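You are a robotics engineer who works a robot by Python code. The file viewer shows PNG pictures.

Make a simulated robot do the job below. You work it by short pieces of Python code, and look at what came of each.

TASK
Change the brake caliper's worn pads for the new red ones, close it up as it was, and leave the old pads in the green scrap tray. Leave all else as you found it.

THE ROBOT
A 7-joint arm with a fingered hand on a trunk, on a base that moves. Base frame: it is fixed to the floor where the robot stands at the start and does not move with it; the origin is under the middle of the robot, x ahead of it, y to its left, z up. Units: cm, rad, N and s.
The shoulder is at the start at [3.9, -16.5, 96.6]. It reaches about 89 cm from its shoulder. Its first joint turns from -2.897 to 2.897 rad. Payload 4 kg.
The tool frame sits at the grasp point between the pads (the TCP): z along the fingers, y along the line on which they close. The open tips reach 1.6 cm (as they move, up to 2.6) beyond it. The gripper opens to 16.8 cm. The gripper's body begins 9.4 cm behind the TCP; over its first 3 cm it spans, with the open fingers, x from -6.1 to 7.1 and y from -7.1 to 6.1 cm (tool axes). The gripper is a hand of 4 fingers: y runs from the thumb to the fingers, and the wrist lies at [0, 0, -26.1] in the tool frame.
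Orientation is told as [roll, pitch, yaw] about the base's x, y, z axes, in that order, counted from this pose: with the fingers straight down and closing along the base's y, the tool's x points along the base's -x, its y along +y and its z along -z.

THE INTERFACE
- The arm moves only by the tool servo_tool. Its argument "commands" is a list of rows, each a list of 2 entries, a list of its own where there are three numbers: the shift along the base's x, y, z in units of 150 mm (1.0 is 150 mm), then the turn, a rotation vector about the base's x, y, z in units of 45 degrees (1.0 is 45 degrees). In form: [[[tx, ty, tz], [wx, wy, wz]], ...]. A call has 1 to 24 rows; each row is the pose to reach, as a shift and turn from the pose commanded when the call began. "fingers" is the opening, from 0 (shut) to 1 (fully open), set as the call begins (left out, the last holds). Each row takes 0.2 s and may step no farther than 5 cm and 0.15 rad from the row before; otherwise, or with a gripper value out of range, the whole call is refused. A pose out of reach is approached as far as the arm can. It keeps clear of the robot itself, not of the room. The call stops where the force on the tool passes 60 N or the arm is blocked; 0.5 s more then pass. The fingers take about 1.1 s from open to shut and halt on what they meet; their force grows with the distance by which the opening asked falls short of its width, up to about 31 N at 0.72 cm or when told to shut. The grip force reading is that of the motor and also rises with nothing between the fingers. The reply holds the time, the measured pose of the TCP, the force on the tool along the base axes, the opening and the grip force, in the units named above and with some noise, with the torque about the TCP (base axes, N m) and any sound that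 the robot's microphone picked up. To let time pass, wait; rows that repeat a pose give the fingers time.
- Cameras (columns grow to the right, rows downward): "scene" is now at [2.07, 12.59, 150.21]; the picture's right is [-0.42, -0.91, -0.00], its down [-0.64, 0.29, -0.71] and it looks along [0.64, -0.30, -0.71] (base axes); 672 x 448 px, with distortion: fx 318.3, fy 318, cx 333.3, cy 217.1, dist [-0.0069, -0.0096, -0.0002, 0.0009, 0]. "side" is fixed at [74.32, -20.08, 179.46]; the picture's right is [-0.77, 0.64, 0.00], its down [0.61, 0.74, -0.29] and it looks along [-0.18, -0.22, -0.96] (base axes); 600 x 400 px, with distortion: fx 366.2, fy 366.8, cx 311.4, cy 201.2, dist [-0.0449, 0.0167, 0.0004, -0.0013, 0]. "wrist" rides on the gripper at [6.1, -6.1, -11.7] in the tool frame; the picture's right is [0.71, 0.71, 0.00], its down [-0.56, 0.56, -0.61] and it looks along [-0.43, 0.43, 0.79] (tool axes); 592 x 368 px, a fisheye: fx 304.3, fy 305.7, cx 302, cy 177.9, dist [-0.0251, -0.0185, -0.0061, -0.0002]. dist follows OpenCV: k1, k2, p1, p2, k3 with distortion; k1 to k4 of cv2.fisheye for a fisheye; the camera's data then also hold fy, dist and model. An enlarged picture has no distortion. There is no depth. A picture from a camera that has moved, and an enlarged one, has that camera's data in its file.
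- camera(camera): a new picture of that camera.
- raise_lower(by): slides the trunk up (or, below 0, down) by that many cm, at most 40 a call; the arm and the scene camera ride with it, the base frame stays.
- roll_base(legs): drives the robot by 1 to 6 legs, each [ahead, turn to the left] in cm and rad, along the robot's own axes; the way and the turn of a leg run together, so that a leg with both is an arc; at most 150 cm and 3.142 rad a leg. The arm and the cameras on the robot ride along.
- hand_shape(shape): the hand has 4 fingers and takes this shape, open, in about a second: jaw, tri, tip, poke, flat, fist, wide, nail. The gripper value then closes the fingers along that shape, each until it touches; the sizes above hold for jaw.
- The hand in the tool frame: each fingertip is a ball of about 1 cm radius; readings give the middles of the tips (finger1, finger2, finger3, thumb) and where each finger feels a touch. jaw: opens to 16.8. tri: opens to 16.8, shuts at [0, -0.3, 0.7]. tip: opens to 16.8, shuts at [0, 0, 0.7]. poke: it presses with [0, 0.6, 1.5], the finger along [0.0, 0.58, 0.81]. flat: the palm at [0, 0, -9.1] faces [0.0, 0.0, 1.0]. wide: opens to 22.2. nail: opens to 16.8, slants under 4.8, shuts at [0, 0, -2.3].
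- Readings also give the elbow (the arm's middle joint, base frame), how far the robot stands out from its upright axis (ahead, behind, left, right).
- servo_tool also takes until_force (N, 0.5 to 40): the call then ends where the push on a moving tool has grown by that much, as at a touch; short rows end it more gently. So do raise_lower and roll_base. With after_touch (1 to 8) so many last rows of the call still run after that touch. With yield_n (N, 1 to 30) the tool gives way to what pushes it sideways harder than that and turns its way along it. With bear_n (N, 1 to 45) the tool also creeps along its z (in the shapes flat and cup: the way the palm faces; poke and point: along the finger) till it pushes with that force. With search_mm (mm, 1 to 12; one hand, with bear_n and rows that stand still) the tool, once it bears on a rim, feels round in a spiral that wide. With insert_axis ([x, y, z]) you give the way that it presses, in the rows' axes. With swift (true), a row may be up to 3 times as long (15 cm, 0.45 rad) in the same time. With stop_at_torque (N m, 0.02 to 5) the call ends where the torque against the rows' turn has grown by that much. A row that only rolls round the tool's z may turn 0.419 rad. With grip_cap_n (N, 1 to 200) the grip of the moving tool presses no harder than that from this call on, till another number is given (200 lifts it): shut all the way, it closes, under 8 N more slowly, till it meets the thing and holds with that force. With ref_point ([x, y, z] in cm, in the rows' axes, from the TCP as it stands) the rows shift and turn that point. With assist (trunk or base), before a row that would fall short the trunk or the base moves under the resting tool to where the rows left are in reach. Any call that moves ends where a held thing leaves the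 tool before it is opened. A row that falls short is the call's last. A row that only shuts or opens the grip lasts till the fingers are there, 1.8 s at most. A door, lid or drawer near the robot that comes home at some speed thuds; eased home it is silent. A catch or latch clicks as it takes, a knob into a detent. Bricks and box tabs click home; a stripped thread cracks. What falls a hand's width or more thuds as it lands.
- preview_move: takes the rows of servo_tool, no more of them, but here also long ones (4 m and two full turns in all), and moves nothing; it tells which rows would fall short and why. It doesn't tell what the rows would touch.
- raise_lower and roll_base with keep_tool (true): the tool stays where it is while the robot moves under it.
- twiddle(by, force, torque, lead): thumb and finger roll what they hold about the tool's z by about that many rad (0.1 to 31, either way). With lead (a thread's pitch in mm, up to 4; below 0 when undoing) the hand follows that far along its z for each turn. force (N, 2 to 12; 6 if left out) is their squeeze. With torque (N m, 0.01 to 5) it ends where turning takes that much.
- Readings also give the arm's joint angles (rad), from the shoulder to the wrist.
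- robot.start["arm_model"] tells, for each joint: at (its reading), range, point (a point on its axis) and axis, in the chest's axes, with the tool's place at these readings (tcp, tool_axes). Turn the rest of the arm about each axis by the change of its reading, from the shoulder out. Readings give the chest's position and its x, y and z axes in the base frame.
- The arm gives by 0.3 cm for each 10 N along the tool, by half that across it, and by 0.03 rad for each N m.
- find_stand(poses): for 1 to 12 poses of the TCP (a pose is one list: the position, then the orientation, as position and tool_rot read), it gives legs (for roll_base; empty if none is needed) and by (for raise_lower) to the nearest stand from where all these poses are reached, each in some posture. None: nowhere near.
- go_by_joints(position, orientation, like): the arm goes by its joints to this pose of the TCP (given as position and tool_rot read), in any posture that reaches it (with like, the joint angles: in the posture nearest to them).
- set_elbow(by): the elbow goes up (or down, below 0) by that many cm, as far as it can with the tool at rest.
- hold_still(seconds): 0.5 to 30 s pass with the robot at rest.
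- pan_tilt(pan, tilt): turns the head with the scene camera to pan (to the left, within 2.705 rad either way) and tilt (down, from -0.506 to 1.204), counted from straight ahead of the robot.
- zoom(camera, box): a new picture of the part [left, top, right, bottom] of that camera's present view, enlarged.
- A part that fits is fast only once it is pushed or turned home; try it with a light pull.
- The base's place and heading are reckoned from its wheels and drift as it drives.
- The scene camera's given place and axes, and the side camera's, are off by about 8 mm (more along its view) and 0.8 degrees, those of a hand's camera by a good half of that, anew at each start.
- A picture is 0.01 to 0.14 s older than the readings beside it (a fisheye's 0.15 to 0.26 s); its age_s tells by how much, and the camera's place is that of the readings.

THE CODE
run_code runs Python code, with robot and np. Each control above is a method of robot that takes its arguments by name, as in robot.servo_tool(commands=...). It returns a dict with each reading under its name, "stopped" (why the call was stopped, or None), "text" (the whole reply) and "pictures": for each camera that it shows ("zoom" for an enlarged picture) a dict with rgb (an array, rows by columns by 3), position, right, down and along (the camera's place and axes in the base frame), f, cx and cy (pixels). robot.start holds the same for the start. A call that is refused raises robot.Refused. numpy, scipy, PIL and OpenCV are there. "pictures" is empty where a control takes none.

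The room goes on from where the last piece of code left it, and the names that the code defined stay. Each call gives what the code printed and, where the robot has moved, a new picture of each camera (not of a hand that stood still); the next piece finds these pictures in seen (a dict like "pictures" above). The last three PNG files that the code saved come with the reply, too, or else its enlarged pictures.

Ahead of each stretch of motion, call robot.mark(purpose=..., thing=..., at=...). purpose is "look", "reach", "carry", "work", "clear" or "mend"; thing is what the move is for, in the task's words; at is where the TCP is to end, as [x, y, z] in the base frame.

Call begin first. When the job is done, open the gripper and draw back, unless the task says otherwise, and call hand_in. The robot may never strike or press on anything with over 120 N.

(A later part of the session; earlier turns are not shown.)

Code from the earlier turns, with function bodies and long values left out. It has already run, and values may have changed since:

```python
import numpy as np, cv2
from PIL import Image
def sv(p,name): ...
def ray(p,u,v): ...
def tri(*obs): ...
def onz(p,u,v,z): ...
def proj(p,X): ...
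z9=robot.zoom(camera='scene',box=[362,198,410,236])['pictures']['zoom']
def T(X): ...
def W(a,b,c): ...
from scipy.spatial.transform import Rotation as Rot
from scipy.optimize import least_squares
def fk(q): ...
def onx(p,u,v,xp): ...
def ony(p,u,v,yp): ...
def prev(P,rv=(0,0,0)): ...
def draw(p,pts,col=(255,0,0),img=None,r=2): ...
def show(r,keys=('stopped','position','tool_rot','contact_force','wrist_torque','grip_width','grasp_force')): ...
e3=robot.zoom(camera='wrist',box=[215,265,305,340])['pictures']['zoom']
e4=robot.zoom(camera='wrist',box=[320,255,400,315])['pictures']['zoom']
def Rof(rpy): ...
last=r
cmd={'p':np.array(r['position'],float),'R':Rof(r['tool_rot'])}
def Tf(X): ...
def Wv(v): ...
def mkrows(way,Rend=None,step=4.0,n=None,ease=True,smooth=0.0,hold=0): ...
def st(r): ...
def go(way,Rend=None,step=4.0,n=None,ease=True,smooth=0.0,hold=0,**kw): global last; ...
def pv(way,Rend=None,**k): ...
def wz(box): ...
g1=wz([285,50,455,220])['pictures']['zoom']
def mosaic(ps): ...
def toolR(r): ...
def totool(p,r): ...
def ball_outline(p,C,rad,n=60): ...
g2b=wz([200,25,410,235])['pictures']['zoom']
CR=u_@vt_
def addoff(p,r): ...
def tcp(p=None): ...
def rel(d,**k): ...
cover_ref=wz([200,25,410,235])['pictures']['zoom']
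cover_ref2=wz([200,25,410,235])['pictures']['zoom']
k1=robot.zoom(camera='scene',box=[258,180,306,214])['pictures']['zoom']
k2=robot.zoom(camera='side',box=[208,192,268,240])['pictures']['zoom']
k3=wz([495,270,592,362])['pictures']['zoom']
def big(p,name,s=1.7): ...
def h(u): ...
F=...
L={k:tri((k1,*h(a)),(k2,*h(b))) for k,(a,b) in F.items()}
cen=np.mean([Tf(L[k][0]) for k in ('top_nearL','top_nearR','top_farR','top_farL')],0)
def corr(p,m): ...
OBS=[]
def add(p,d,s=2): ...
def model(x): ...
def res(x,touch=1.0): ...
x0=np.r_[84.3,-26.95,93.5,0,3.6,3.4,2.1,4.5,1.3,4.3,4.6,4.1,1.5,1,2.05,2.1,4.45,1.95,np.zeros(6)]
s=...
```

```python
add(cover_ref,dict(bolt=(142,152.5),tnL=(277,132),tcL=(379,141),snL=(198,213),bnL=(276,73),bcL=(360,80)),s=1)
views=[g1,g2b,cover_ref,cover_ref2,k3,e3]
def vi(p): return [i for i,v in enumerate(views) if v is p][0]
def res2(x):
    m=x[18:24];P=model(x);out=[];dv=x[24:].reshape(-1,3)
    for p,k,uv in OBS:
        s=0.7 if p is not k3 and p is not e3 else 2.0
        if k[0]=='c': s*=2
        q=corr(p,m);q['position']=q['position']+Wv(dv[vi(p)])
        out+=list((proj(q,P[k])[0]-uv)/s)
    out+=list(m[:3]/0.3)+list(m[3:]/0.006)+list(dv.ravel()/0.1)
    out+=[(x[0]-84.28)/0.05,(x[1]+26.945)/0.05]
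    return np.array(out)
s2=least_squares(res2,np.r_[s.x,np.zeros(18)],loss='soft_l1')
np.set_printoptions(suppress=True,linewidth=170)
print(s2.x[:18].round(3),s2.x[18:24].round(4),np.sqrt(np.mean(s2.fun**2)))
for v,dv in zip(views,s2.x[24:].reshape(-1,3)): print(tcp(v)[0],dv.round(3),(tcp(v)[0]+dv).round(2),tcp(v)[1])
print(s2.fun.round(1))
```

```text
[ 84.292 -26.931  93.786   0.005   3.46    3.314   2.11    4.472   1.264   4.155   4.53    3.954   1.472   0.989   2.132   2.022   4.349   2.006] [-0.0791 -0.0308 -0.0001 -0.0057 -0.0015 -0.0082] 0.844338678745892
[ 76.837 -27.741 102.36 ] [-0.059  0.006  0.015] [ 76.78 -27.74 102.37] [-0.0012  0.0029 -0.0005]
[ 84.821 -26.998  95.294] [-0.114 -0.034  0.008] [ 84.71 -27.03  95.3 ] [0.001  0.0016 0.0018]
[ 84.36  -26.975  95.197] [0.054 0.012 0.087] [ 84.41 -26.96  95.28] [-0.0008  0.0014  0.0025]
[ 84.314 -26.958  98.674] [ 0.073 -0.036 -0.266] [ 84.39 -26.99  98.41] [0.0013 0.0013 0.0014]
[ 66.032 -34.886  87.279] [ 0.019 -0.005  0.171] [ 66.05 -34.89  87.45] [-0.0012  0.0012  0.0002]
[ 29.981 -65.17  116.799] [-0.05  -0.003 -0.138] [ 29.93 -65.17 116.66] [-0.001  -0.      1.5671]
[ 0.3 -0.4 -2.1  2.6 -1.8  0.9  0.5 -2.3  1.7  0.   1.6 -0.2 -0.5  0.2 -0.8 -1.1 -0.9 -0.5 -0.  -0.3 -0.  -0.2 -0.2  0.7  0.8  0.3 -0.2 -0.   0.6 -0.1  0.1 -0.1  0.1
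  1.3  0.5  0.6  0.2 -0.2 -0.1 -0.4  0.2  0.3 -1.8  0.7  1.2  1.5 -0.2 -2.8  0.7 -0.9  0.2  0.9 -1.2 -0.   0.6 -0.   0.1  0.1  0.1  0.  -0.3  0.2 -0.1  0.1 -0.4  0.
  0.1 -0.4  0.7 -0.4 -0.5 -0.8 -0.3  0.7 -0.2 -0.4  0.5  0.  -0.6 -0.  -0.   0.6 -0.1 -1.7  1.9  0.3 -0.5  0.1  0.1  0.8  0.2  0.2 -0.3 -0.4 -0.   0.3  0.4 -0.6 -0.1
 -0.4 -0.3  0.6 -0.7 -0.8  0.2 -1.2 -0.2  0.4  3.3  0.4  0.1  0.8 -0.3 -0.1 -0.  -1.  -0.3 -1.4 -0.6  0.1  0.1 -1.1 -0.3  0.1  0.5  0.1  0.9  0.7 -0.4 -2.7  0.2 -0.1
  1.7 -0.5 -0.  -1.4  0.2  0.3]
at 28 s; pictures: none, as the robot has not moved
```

```python
M=s2.x[18:24].copy()
def run(rows,**kw):
    global last
    r=robot.servo_tool(commands=rows,**kw)
    if r['stopped'] or 'bear_n' in kw or 'yield_n' in kw: resync()
    else:
        cmd['p']=cmd['p']+np.array(rows[-1][0])*15
        cmd['R']=Rot.from_rotvec(np.array(rows[-1][1])*np.pi/4).as_matrix()@cmd['R']
    last=r; st(r); return r
def resync():
    cmd['p']=Wv(tcp()[0])
Z=[[0,0,0],[0,0,0]]
resync()
robot.mark(purpose='clear',thing='caliper cover',at=list(W(74,-32,99).round(1)))
r=run([Z,Z,Z]+mkrows([(66.03,-34.89,93),(74,-32,99.5)],step=3.5,smooth=3),fingers=0.70)
robot.mark(purpose='reach',thing='pad retaining pin',at=list(W(84.3,-30.7,95.5).round(1)))
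r=robot.hand_shape(shape='tip'); last=r; print(r['text'])
```

```text
t 31.9 stop: None | T [ 74.07 -31.9   99.23] cmd [ 74.  -32.   99.5] rot [-0.003 -0.001  0.002] F [-0.2 -0.4  0. ] M [-0.01  0.03  0.03] w 11.86 g 0.2
    joints allow a turn about the tool's z of : [3.142, -2.967]
clock: 32.8
position: [63.03, -50.3, 99.26]
tool_rot: [-0.002, -0.001, -1.836]
contact_force: [0.2, 0.1, 0.8]
wrist_torque: [0.01, -0.04, 0.02]
grip_width: 16.81
grasp_force: 0.1
shape: tip
fingertips: [[12.34, -0.01, -1.05], [0.07, 9.41, 0.72], [-12.37, 0.03, -1.13], [-0.01, -9.28, 0.7]]
joint angles: [0.4, -0.344, 0.492, 1.442, 0.002, 1.21, -0.061]
elbow: [36.54, -41.38, 132.25]
trunk travel left (down, up): [-59.2, -0.2]
robot x, y, heading: [2.68, -24.42, -0.272]
stands out: [75.3, 25.5, 26.7, 26.7]
chest position: [2.95, -24.39, 110.67]
chest axes: [[0.9636, -0.2674, -0.0001], [0.2674, 0.9636, 0.0], [0.0001, 0.0, 1.0]]
head pan, tilt: [-0.431, 0.784]
at 33 s; pictures: scene, wrist, side
```

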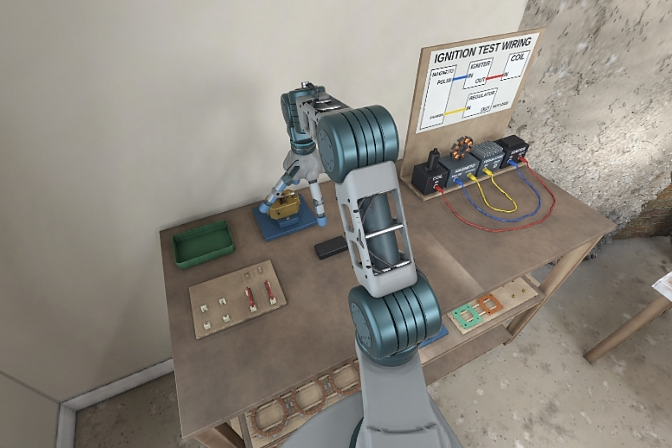

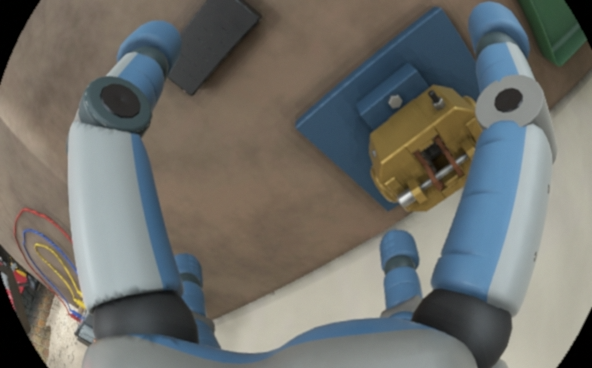

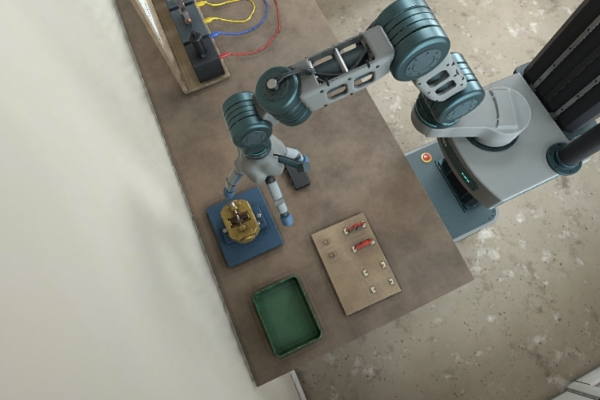

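```python
m1=wz([360,75,490,225])['pictures']['zoom']; print(tcp(m1))
r=go([(84.3,-30.7,99),(84.3,-30.7,97.3)],step=3,smooth=2,hold=2,fingers=0.15)
print(r['fingertips'])
m2=wz([255,70,425,240])['pictures']['zoom']; print(tcp(m2))
big(m1,'a.png',2);big(m2,'b.png',2)
```

```text
(array([ 74.106, -31.906,  99.221]), array([0.0006, 0.0024, 0.0003]))
t 34.9 stop: None | T [ 84.24 -30.64  97.19] cmd [ 84.3 -30.7  97.3] rot [-0.002 -0.001  0.002] F [ 0.3 -1.1  0.5] M [-0.02 -0.04 -0.02] w 3.04 g 0.0
    mean force : [0.33, -0.07, -0.21]
    joints allow a turn about the tool's z of : [3.491, -3.316]
[[12.44, -0.05, -1.26], [0.06, 2.76, 0.73], [-12.29, -0.04, -1.19], [-0.06, -2.37, 0.73]]
(array([ 84.299, -30.549,  97.217]), array([-0.0001,  0.0024,  0.0022]))
at 35 s; pictures: scene, wrist, side, a.png, b.png
```

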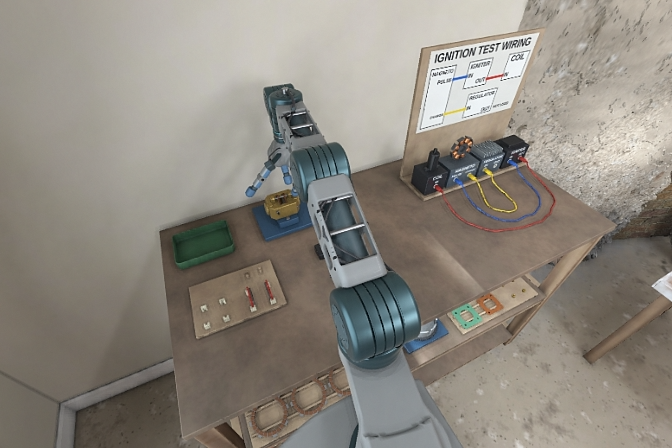

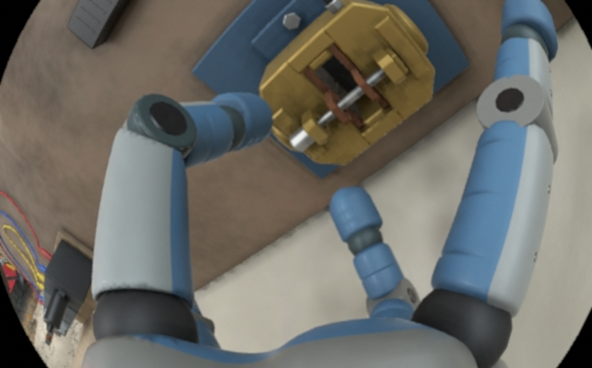

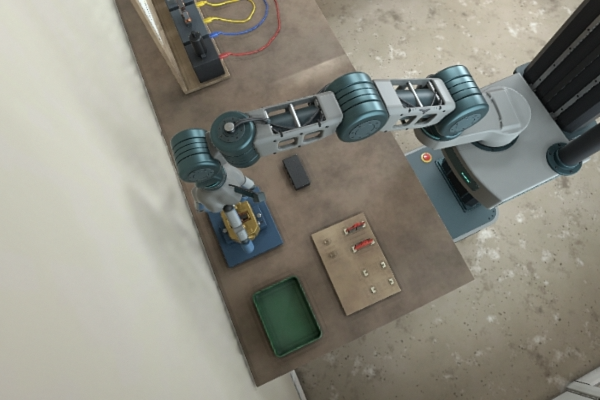

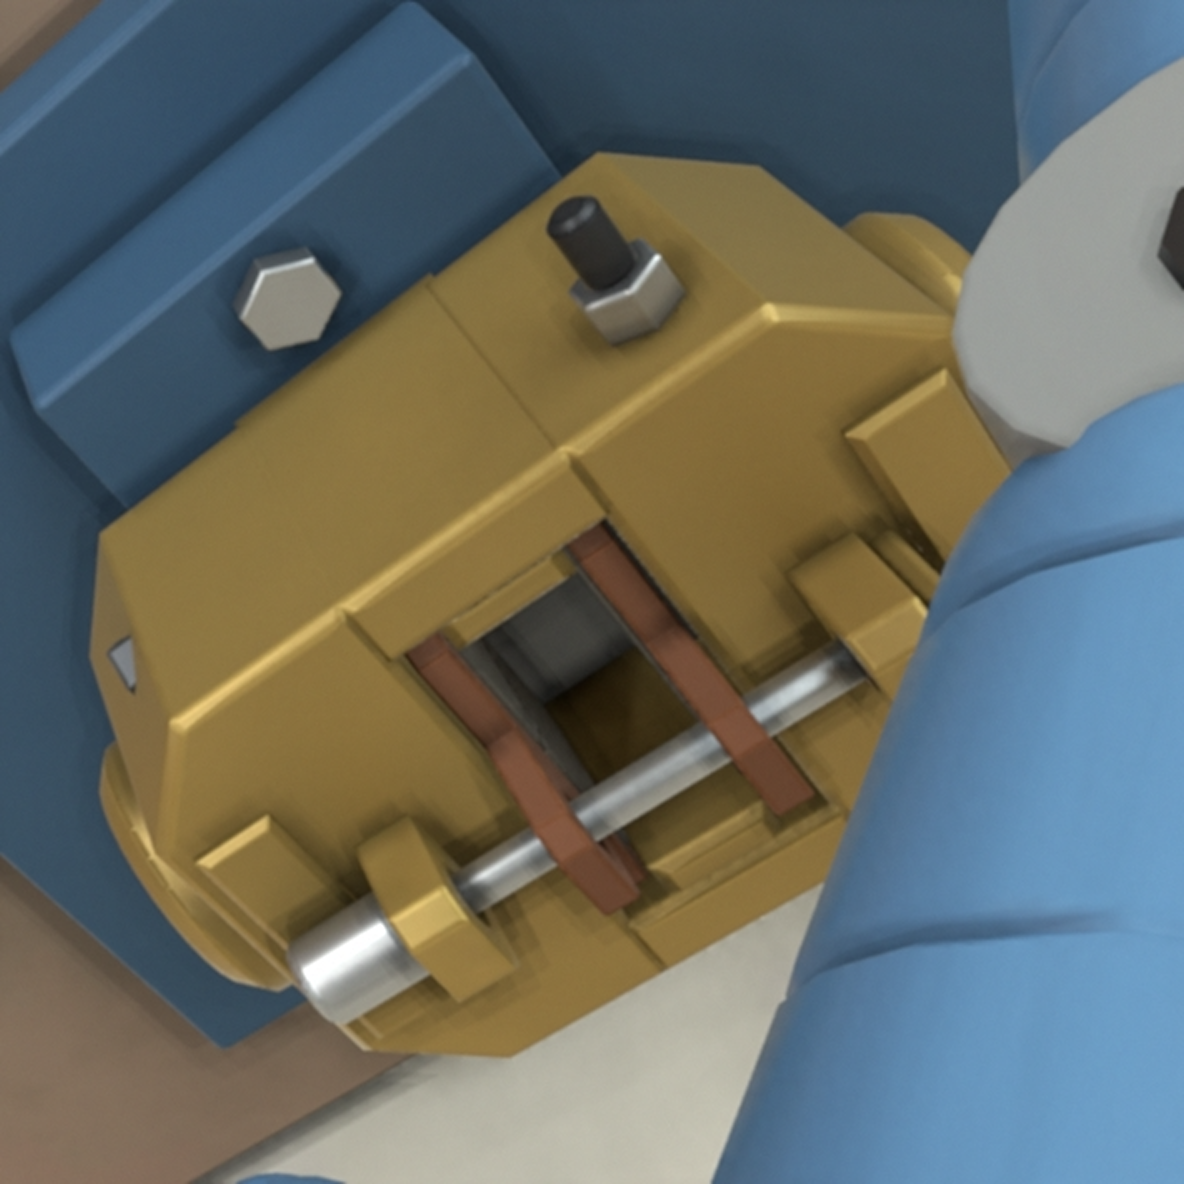

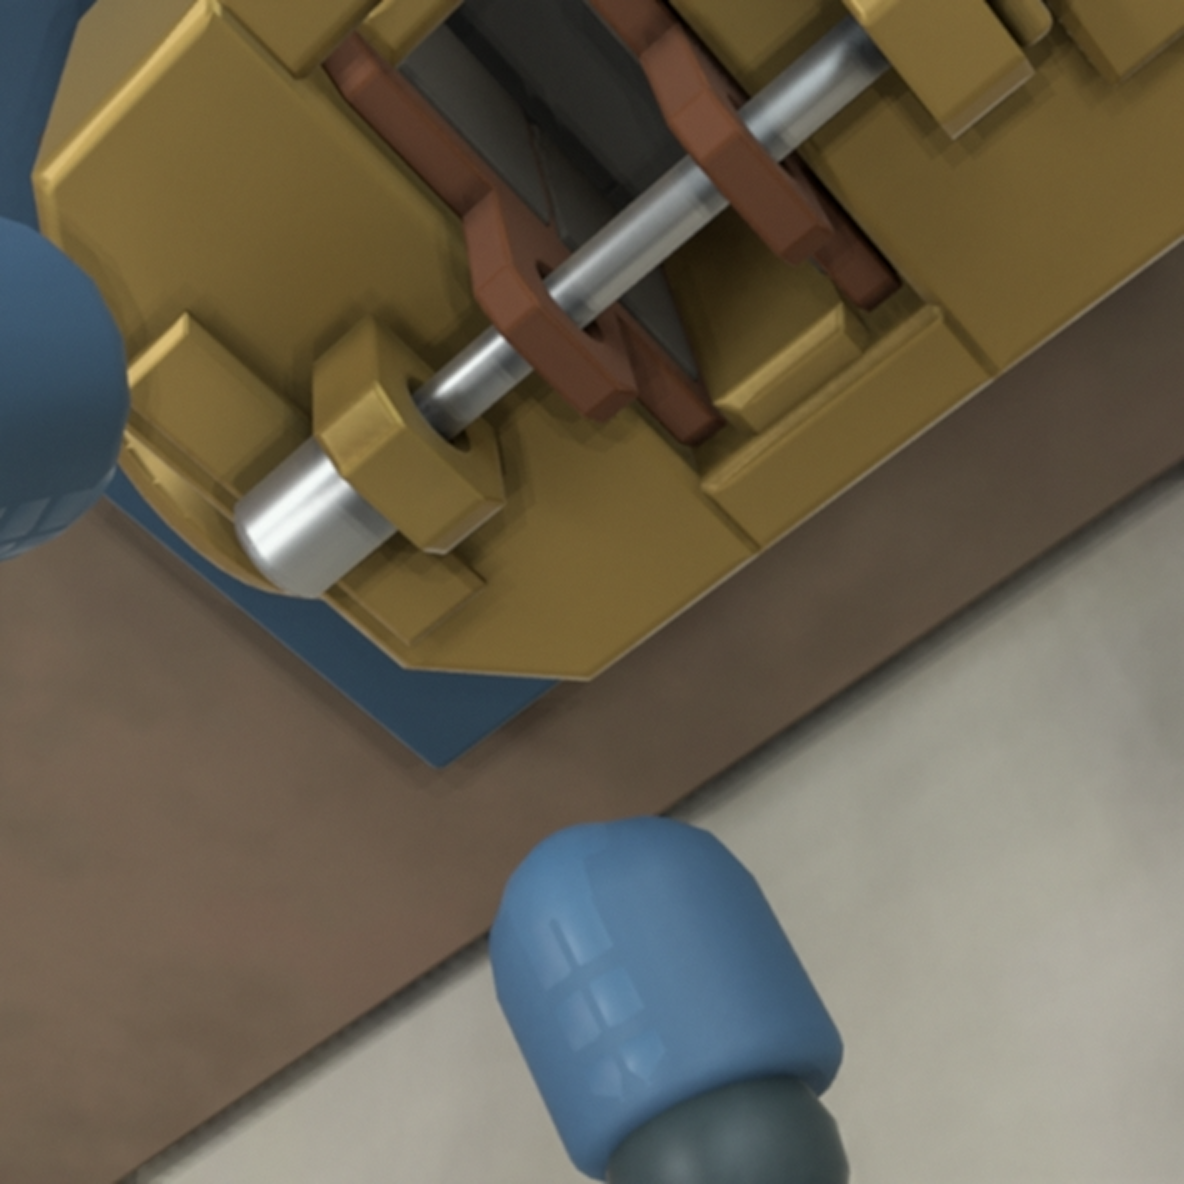

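```python
m3=wz([258,-5+5,438,180])['pictures']['zoom']; print(tcp(m3)); big(m3,'a.png',2.5)
```

```text
(array([ 84.299, -30.549,  97.217]), array([-0.0001,  0.0024,  0.0022]))
at 35 s; pictures: a.png
```

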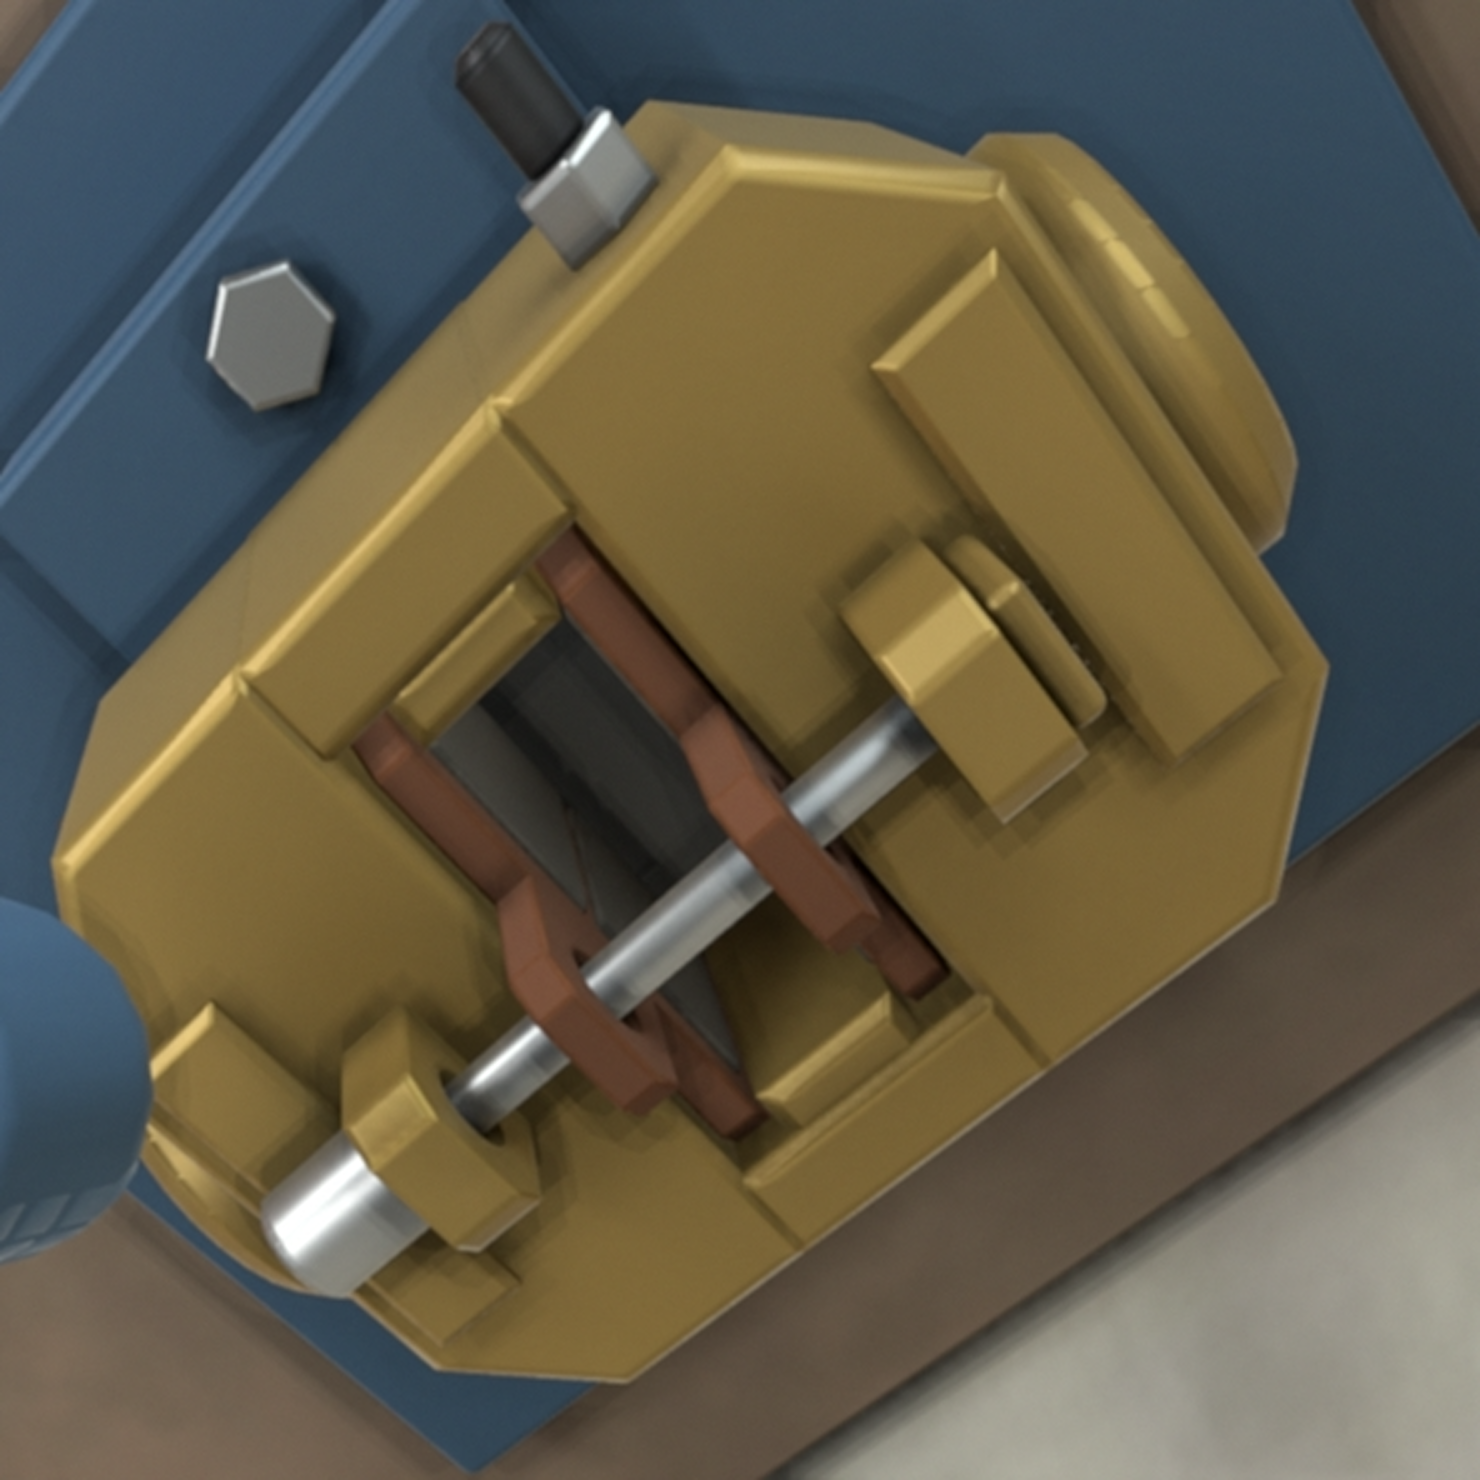

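```python
OBS[:]=[o for o in OBS if o[0] is not k3]
add(m1,dict(bolt=(290,303),tnL=(771,315),tnR=(178,724),snL=(568,455),snR=(342,613),bnL=(602,153),bcL=(759,167),
   tfR=(511,1055),sfR=(664,968),gLa=(945,374),gLb=(852,435),gRa=(268,820),gRb=(201,866),
   lRa=(399,922),lRb=(448,893),lRc=(461,1001),lRd=(517,966),lLa=(873,671),pnR=(390,660),pnL=(607,519),pfL=(838,814)))
add(m3,dict(bolt=(271,337),tnL=(729,160),tnR=(66,866),tcL=(999,188),snL=(498,408),snR=(243,679),bnL=(651,101),bcL=(870,123),
   tfR=(626,1381),tfL=(1274,901),sfR=(801,1251),sfL=(1046,1067),gLa=(993,256),gLb=(880,368),gRa=(211,1008),
   lRa=(377,1167),lRb=(438,1110),lRc=(470,1246),lRd=(535,1196),lLa=(917,698),lLb=(996,627),lLc=(1001,817),lLd=(1082,748),pnR=(327,758),pnL=(575,514),pfL=(986,998),pfR=(748,1184)),s=2.5)
# pin silhouette edge points: (pic, uv, scale, part)
PIN=[(m1,(572,800),2,'s'),(m1,(596,841),2,'s'),(m1,(700,722),2,'s'),(m1,(731,761),2,'s'),(m1,(742,697),2,'s'),(m1,(771,736),2,'s'),(m1,(454,875),2,'s'),(m1,(477,912),2,'s'),
     (m3,(583,969),2.5,'s'),(m3,(619,1017),2.5,'s'),(m3,(731,842),2.5,'s'),(m3,(774,892),2.5,'s'),(m3,(781,795),2.5,'s'),(m3,(822,846),2.5,'s'),(m3,(500,1125),2.5,'s'),(m3,(531,1018),2.5,'s'),
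     (m1,(372,893),2,'h'),(m1,(302,937),2,'h'),(m1,(430,974),2,'h'),(m1,(345,1023),2,'h'),(m3,(343,1132),2.5,'h'),(m3,(275,1189),2.5,'h'),(m3,(427,1228),2.5,'h'),(m3,(352,1291),2.5,'h')]
views=[g1,g2b,cover_ref,cover_ref2,e3,m1,m3]; sig=np.array([.1,.04,.04,.25,.15,.04,.04])
def model2(x):
    P=model(x);cx,cy,cz,yw=x[:4];a,b_,c_,d_,sn=x[4:9]
    gx,g1_,g2_,gz,lx,l1,l2,lz,px,af=x[24:34];Q={}
    Q['tfR']=(af,-b_-af+a,0);Q['tfL']=(af,b_+af-a,0);Q['sfR']=(af,-sn,0);Q['sfL']=(af,sn,0)
    Q['gLa']=(-gx,g2_,gz);Q['gLb']=(-gx,g1_,gz);Q['gRa']=(-gx,-g1_,gz);Q['gRb']=(-gx,-g2_,gz)
    Q['lRa']=(-lx,-l2,lz);Q['lRb']=(-lx,-l1,lz);Q['lRc']=(lx,-l2,lz);Q['lRd']=(lx,-l1,lz)
    Q['lLa']=(-lx,l1,lz);Q['lLb']=(-lx,l2,lz);Q['lLc']=(lx,l1,lz);Q['lLd']=(lx,l2,lz)
    Q['pnR']=(-px,-sn,0);Q['pnL']=(-px,sn,0);Q['pfL']=(px,sn,0);Q['pfR']=(px,-sn,0)
    Rz=Rot.from_rotvec([0,0,yw]).as_matrix()
    P.update({k:Wv(Rz@np.array(v)+[cx,cy,cz]) for k,v in Q.items()});return P
def linedist(o,d,A,u):
    n=np.cross(d,u);return abs((o-A)@n)/np.linalg.norm(n)
def res3(x):
    m=x[18:24];P=model2(x);out=[];dv=x[38:].reshape(-1,3)
    Qs=[]
    for v,dd in zip(views,dv):
        q=corr(v,m);q['position']=q['position']+Wv(dd);Qs.append(q)
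    for p,k,uv in OBS:
        s=0.8 if p is not e3 else 2.0
        if k[0]=='c': s*=2
        out+=list((proj(Qs[vi(p)],P[k])[0]-uv)/s)
    Rz=Rot.from_rotvec([0,0,x[3]]).as_matrix()
    A=Wv(x[:3]+Rz@np.array([x[34],0,x[35]]));u=Wv(Rz@np.array([0,1,0]))
    for p,uv,sc,part in PIN:
        o,d=ray(Qs[vi(p)],(uv[0]+.5)/sc-.5,(uv[1]+.5)/sc-.5)
        out.append((linedist(o,d,A,u)-(x[36] if part=='s' else x[37]))/0.012)
    out+=list(m[:3]/0.3)+list(m[3:]/0.006)+list((dv/sig[:,None]).ravel())
    out+=[(x[0]-84.28)/0.05,(x[1]+26.945)/0.05]
    return np.array(out)
s3=least_squares(res3,np.r_[s2.x[:24],1.85,3.4,4.25,0.15,0.5,2.2,2.9,1.7,2.65,3.5,0,0.9,0.22,0.5,np.zeros(21)],loss='soft_l1')
x=s3.x;print(x[:18].round(3),'\nmount',x[18:24].round(4),'\n',x[24:34].round(3),'pin',x[34:38].round(3),np.sqrt(np.mean(s3.fun**2)))
print(x[38:].reshape(-1,3).round(3));print(s3.fun.round(1))
```

```text
[ 84.285 -26.933  93.605   0.004   3.527   3.346   2.168   4.512   1.268   4.103   4.578   3.979   1.535   0.998   2.175   2.066   4.395   2.006] 
mount [-0.0398 -0.2759  0.001  -0.0131 -0.0007 -0.0085] 
 [1.949 3.316 4.221 0.238 0.554 2.202 2.873 1.598 2.643 3.54 ] pin [-0.038  0.839  0.242  0.536] 1.8697009733013954
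[[-0.131 -0.006 -0.046]
 [-0.066 -0.024 -0.041]
 [ 0.101  0.013  0.013]
 [ 0.101 -0.042 -0.343]
 [-0.049 -0.051 -0.6  ]
 [ 0.026  0.066  0.023]
 [-0.016 -0.039  0.021]]
[ 0.1 -0.2 -1.8  2.  -1.8  0.5  0.1 -2.4  1.1  0.   1.5 -0.7 -0.6  0.5 -0.9 -0.7 -0.6 -0.4  0.1 -0.2  0.1 -0.1 -0.1  0.6  0.6  0.2 -0.2  0.   0.4 -0.   0.6 -0.2  0.4
  1.3  0.6  0.3  0.4 -0.3 -0.2 -0.   0.3  0.3 -1.7  0.2  0.6  1.3 -0.4 -2.2  0.9 -1.4 -1.2  0.9 -2.3  0.1  0.6  0.2  0.1  0.2  0.1  0.  -0.3  0.1 -0.1 -0.  -0.4 -0.1
 -0.  -0.5  2.  -0.8  0.3 -0.3  0.5  0.2  0.5 -0.2  0.2  0.3 -0.1 -0.   0.3  0.5 -0.3 -1.   0.8  0.  -1.  -0.1 -0.3  0.1  0.2 -0.4  0.  -0.2 -0.3  0.7  0.  -0.8  0.3
 -1.2 -0.1  0.6  1.9  0.3 -0.6  0.7 -0.1 -0.4 -0.9 -0.6 -0.2  1.8 -0.8  0.3  0.9 -1.2 -0.6  0.7 -0.2 -0.1 -1.1  0.1  1.7 -0.7  0.2  0.4 -0.2  0.8 -0.1 -0.1 -0.7 -1.
  5.7 15.7  9.8 12.9  0.5 -0.5 -0.1  1.4 -1.7 -1.3 -0.5  1.   2.3 -4.5  1.4 -4.8  0.6 -0.6  2.6  0.6 -1.2  0.4  2.5  0.  -1.   2.   0.5 -0.9  1.2  0.3  0.2  0.2  1.9
 -1.3 -0.1  0.3  3.5 -2.2  1.8  0.3  0.6  0.6 -0.1 -0.7 -0.3 -0.  -3.3 -1.8 -2.7 -0.1 -2.3  1.2 -3.8  1.  -4.8  0.7 -2.1 -0.2 -1.3 -1.4 -0.2 -0.9  0.1  1.6  1.8 -2.
  2.5  0.1 -0.2  0.7  1.1 -0.3  0.6  0.5  0.1 -0.2 -0.9 -0.6  0.3 -1.7 -0.3  1.2  1.4 -1.4  2.2 -1.7 -0.2 -0.6  0.9 -0.2 -0.6  0.9 -0.2  0.2 -0.1 -0.9  0.  -2.2 -0.1
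 -1.4 -1.3 -0.1 -0.5 -1.7 -0.6 -1.   2.5  0.3  0.3  0.4 -0.2 -1.4 -0.3 -0.3 -4.   0.7  1.7  0.6 -0.4 -1.   0.5  0.1  0.2]
at 35 s; pictures: none, as the robot has not moved
```

```python
M=s3.x[18:24].copy(); CAL=s3.x[:4].copy()
def goto(target,cur=None,**k):
    """move so that the measured TCP lands on target (table frame)"""
    cur=tcp()[0] if cur is None else cur
    return rel(np.array(target)-cur,**k)
d=np.array([84.26,-30.68,95.95])-tcp()[0]
c0=Tf(cmd['p'])
rows=mkrows([c0+d],n=3)
rows+=[[list(Wv(d+[0,0,-0.1*i])/15),[0,0,0]] for i in range(1,10)]
r=run(rows,fingers=0.125,until_force=2.5)
print(r['fingertips'],tcp())
m4=wz([235,70,405,240])['pictures']['zoom'];big(m4,'a.png',2)
```

```text
t 37.6 stop: None | T [ 84.41 -30.75  94.97] cmd [ 84.26 -30.83  95.13] rot [-0.002 -0.001  0.002] F [-0.3 -0.6  0.7] M [-0.04  0.01  0.02] w 2.18 g 0.0
    touch : [None, None, None, [0.03, -1.92, 1.61]]
    joints allow a turn about the tool's z of : [3.665, -3.491]
[[12.29, 0.03, -1.28], [0.03, 2.0, 0.56], [-12.41, 0.06, -1.28], [-0.06, -1.97, 0.69]] (array([ 84.262, -30.756,  94.99 ]), array([-0.    ,  0.0018,  0.0025]))
at 38 s; pictures: scene, wrist, side, a.png
```

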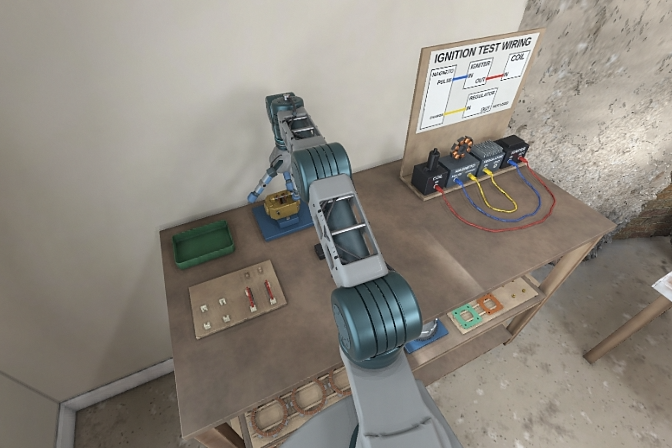

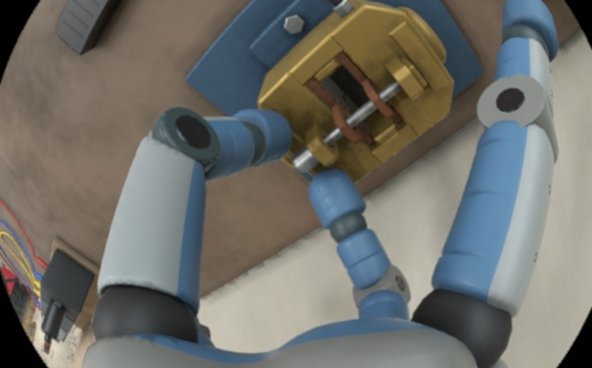

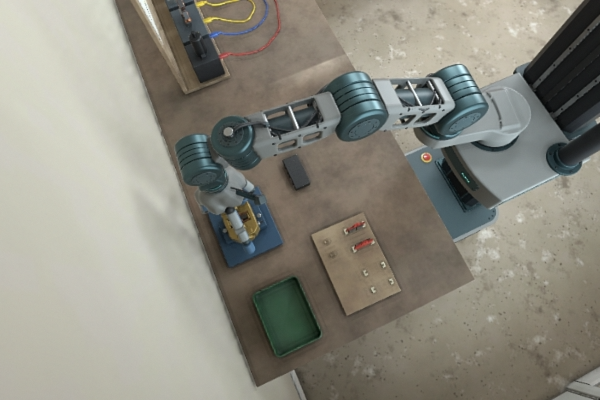

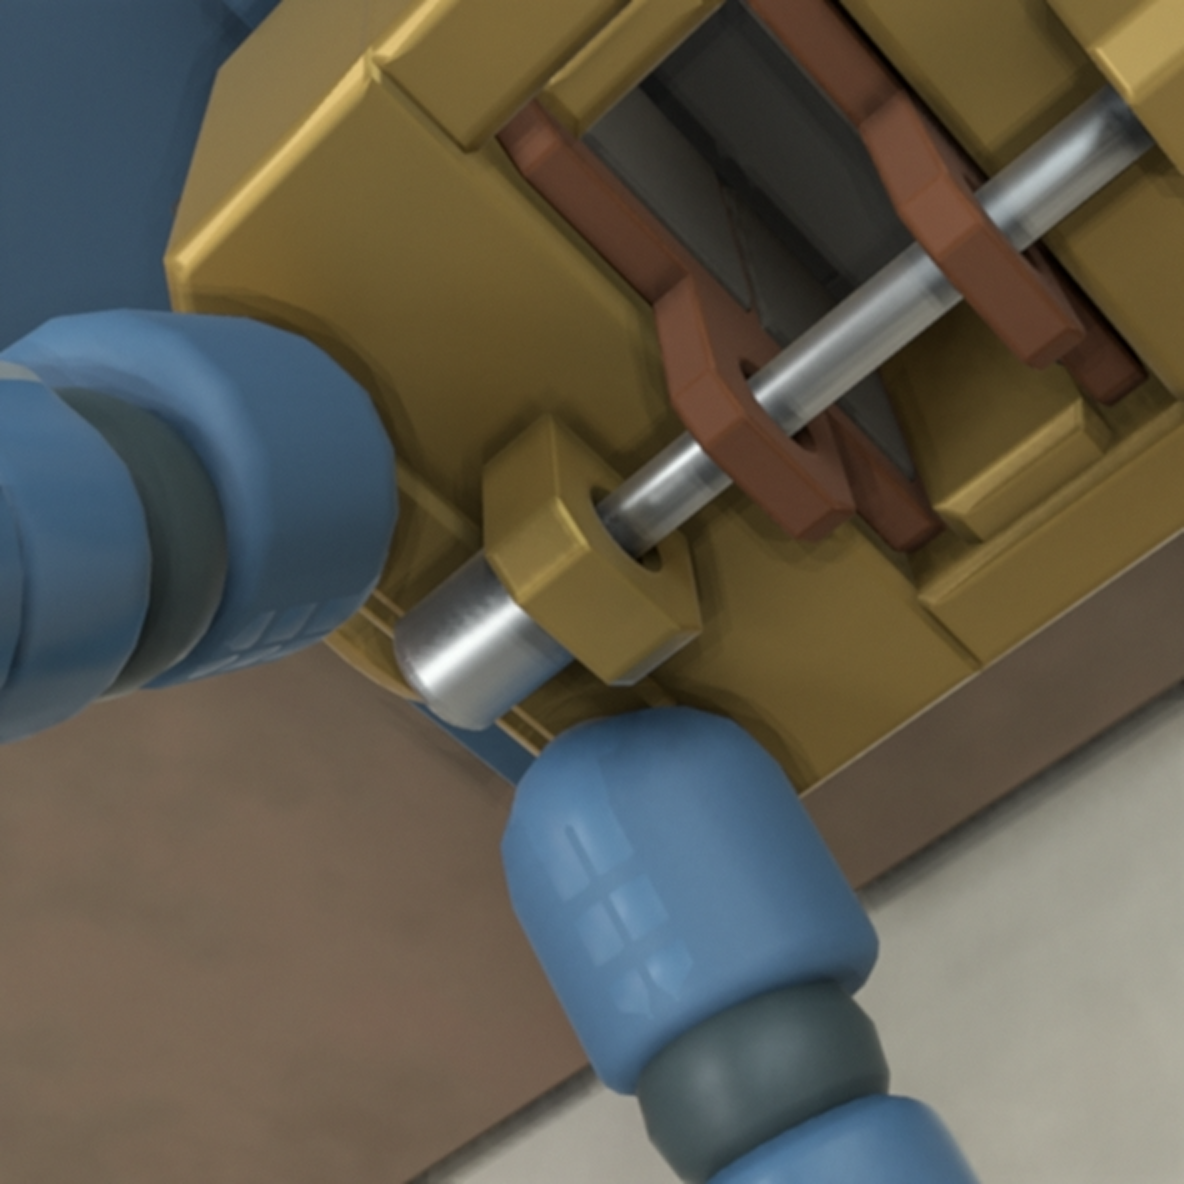

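```python
M[2]=0.37; CAL[2]-=0.37
r=rel((0,0,0.06),n=1,hold=4,fingers=0.0,grip_cap_n=18)
print(r['fingertips'],tcp())
m5=wz([235,70,405,240])['pictures']['zoom'];big(m5,'a.png',2)
```

```text
t 39.5 stop: None | T [ 84.38 -30.76  95.  ] cmd [ 84.26 -30.83  95.19] rot [0.001 0.    0.002] F [-0.7  2.6  1.4] M [ 0.06 -0.09  0.01] w 1.77 g 17.8
    mean force : [0.54, 2.07, 0.72]
    touch : [None, [-0.07, 1.86, 1.76], None, [0.09, -1.89, 1.77]]
    joints allow a turn about the tool's z of : [3.665, -3.491]
[[10.11, 0.02, 0.44], [0.01, 1.9, 0.71], [-10.06, -0.03, 0.29], [0.04, -1.84, 0.66]] (array([ 84.33 , -30.9  ,  95.096]), array([ 0.0007, -0.0018,  0.0016]))
at 40 s; pictures: scene, wrist, side, a.png
```

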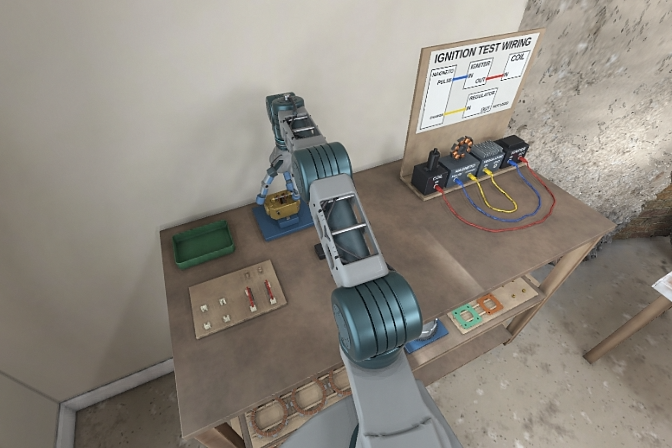

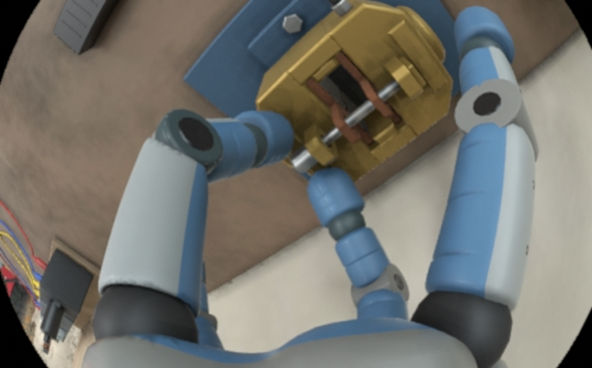

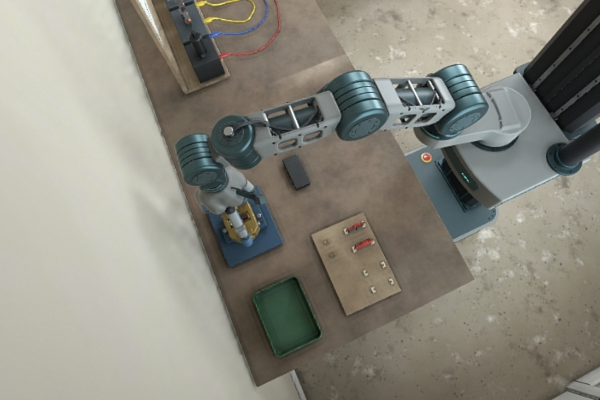

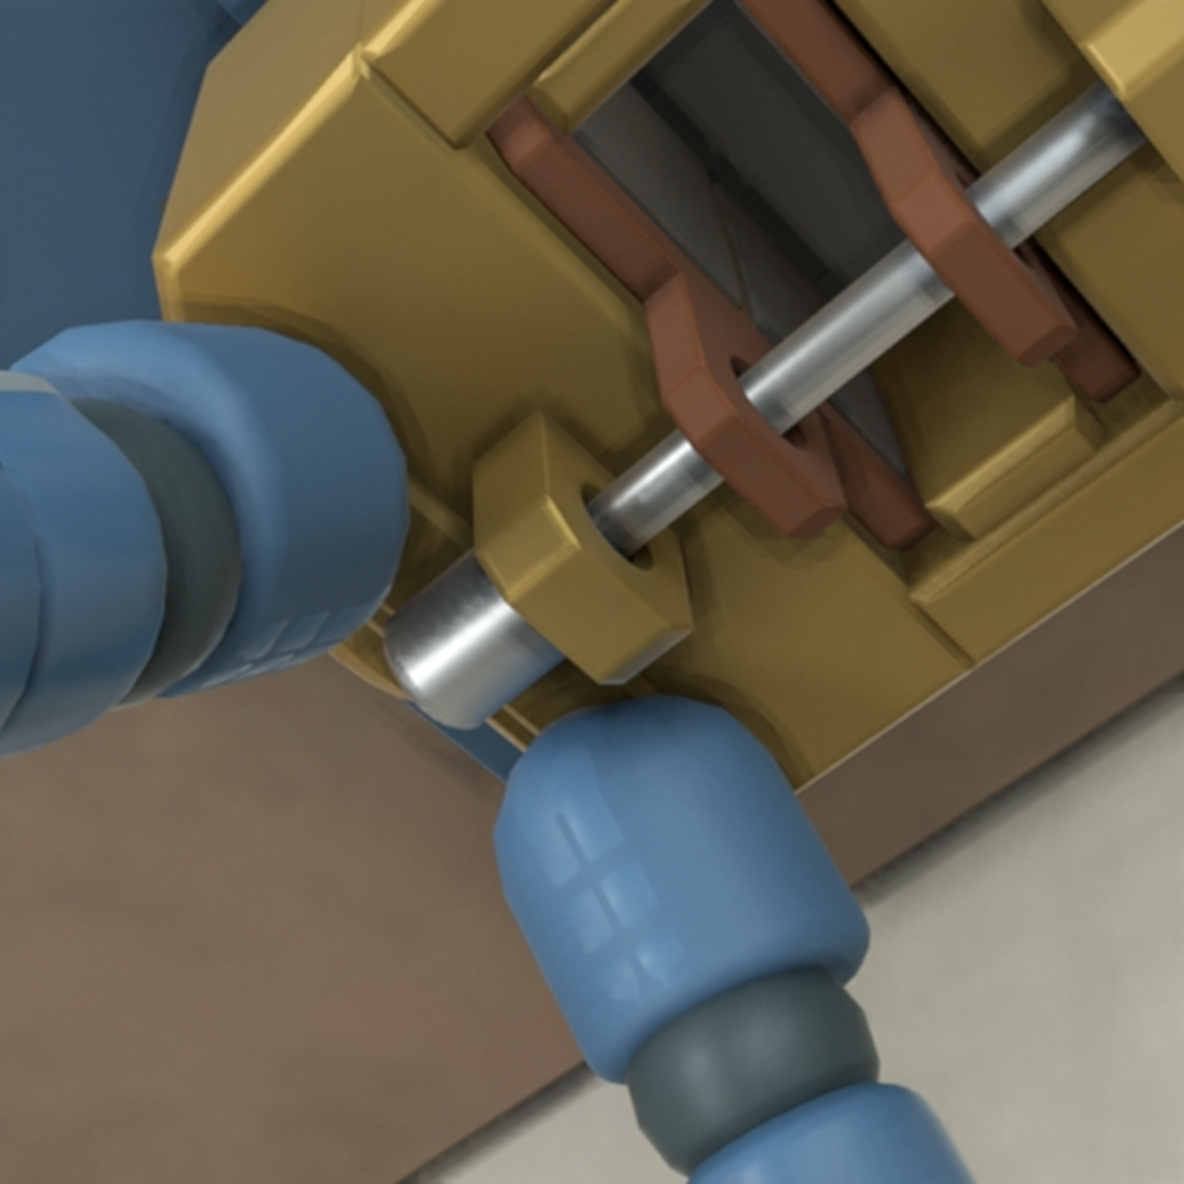

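```python
robot.mark(purpose='mend',thing='pad retaining pin (grip above the ridge)',at=list(W(84.26,-30.68,95.35).round(1)))
r=rel((0,0.03,0.24),n=2,hold=1,fingers=0.125)
print(r['fingertips'],tcp())
robot.mark(purpose='reach',thing='pad retaining pin',at=list(W(84.26,-30.68,95.35).round(1)))
r=run([Z],fingers=0.035,grip_cap_n=18)
print(r['fingertips'],tcp())
m5=wz([235,70,405,240])['pictures']['zoom'];big(m5,'a.png',2)
```

```text
t 40.4 stop: None | T [ 84.37 -30.85  95.18] cmd [ 84.26 -30.8   95.43] rot [-0.001  0.    -0.   ] F [-1.2 -0.3  0.7] M [0.02 0.01 0.01] w 2.02 g 0.1
    joints allow a turn about the tool's z of : [3.665, -3.491]
[[12.32, -0.07, -1.18], [-0.08, 1.97, 0.78], [-12.32, 0.07, -1.2], [-0.03, -1.95, 0.66]] (array([ 84.286, -30.884,  95.252]), array([-0.0008, -0.0012, -0.0005]))
t 41.8 stop: None | T [ 84.31 -30.82  95.42] cmd [ 84.26 -30.8   95.43] rot [-0.001  0.     0.002] F [0.  0.3 2.7] M [-0.03 -0.02 -0.01] w 0.83 g 5.3
    mean force : [-0.2, -0.08, 0.8]
    touch : [None, [-0.02, 0.41, 0.98], None, [0.0, -0.39, 1.03]]
    joints allow a turn about the tool's z of : [3.665, -3.491]
[[11.67, 0.02, -0.75], [0.01, 0.89, 0.4], [-11.81, 0.03, -0.77], [0.0, -0.96, 0.49]] (array([ 84.304, -30.753,  95.435]), array([-0.0009,  0.0001, -0.001 ]))
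at 42 s; pictures: scene, wrist, side, a.png
```

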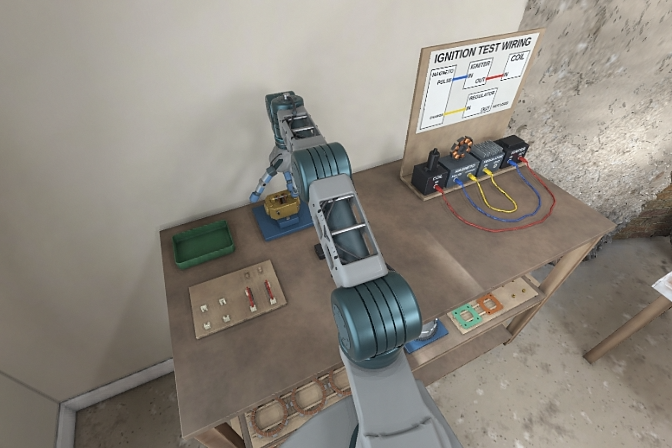

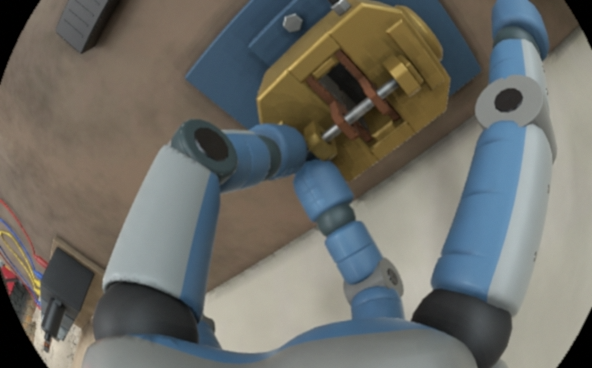

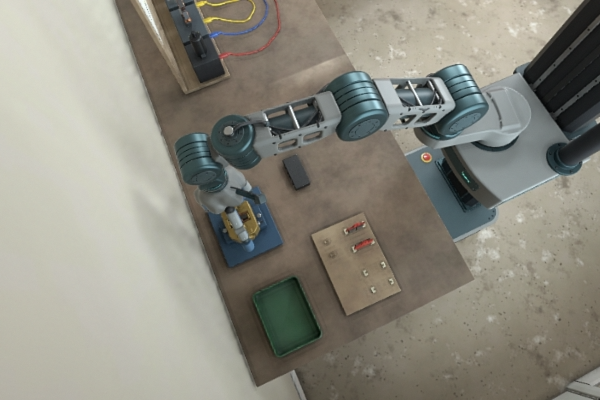

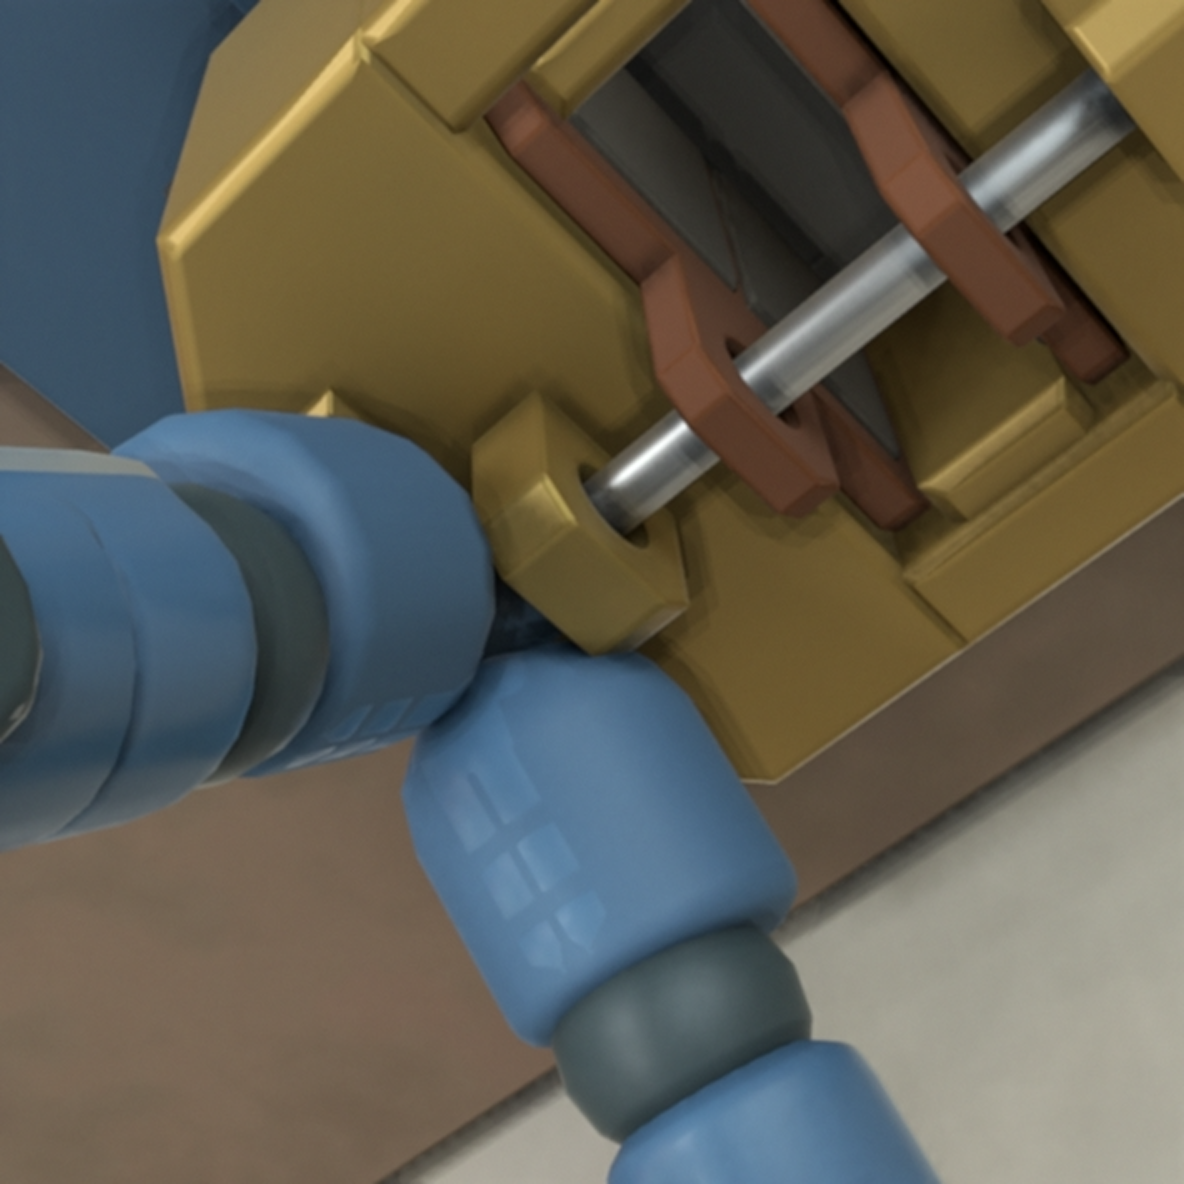

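```python
n1=robot.zoom(camera='scene',box=[238,260,272,284])['pictures']['zoom']
n2=robot.zoom(camera='side',box=[316,234,344,264])['pictures']['zoom']
big(n1,'a.png',1.5);big(n2,'b.png',1.5)
im=cv2.resize(e4['rgb'][270:400,90:230],None,fx=7,fy=7,interpolation=cv2.INTER_CUBIC)
im2=cv2.resize(z9['rgb'][0:130,120:330],None,fx=7,fy=7,interpolation=cv2.INTER_CUBIC)
Image.fromarray(np.concatenate([im,im2],1)).resize((1715,637)).save('c.png')
```

```text
at 42 s; pictures: a.png, b.png, c.png
```

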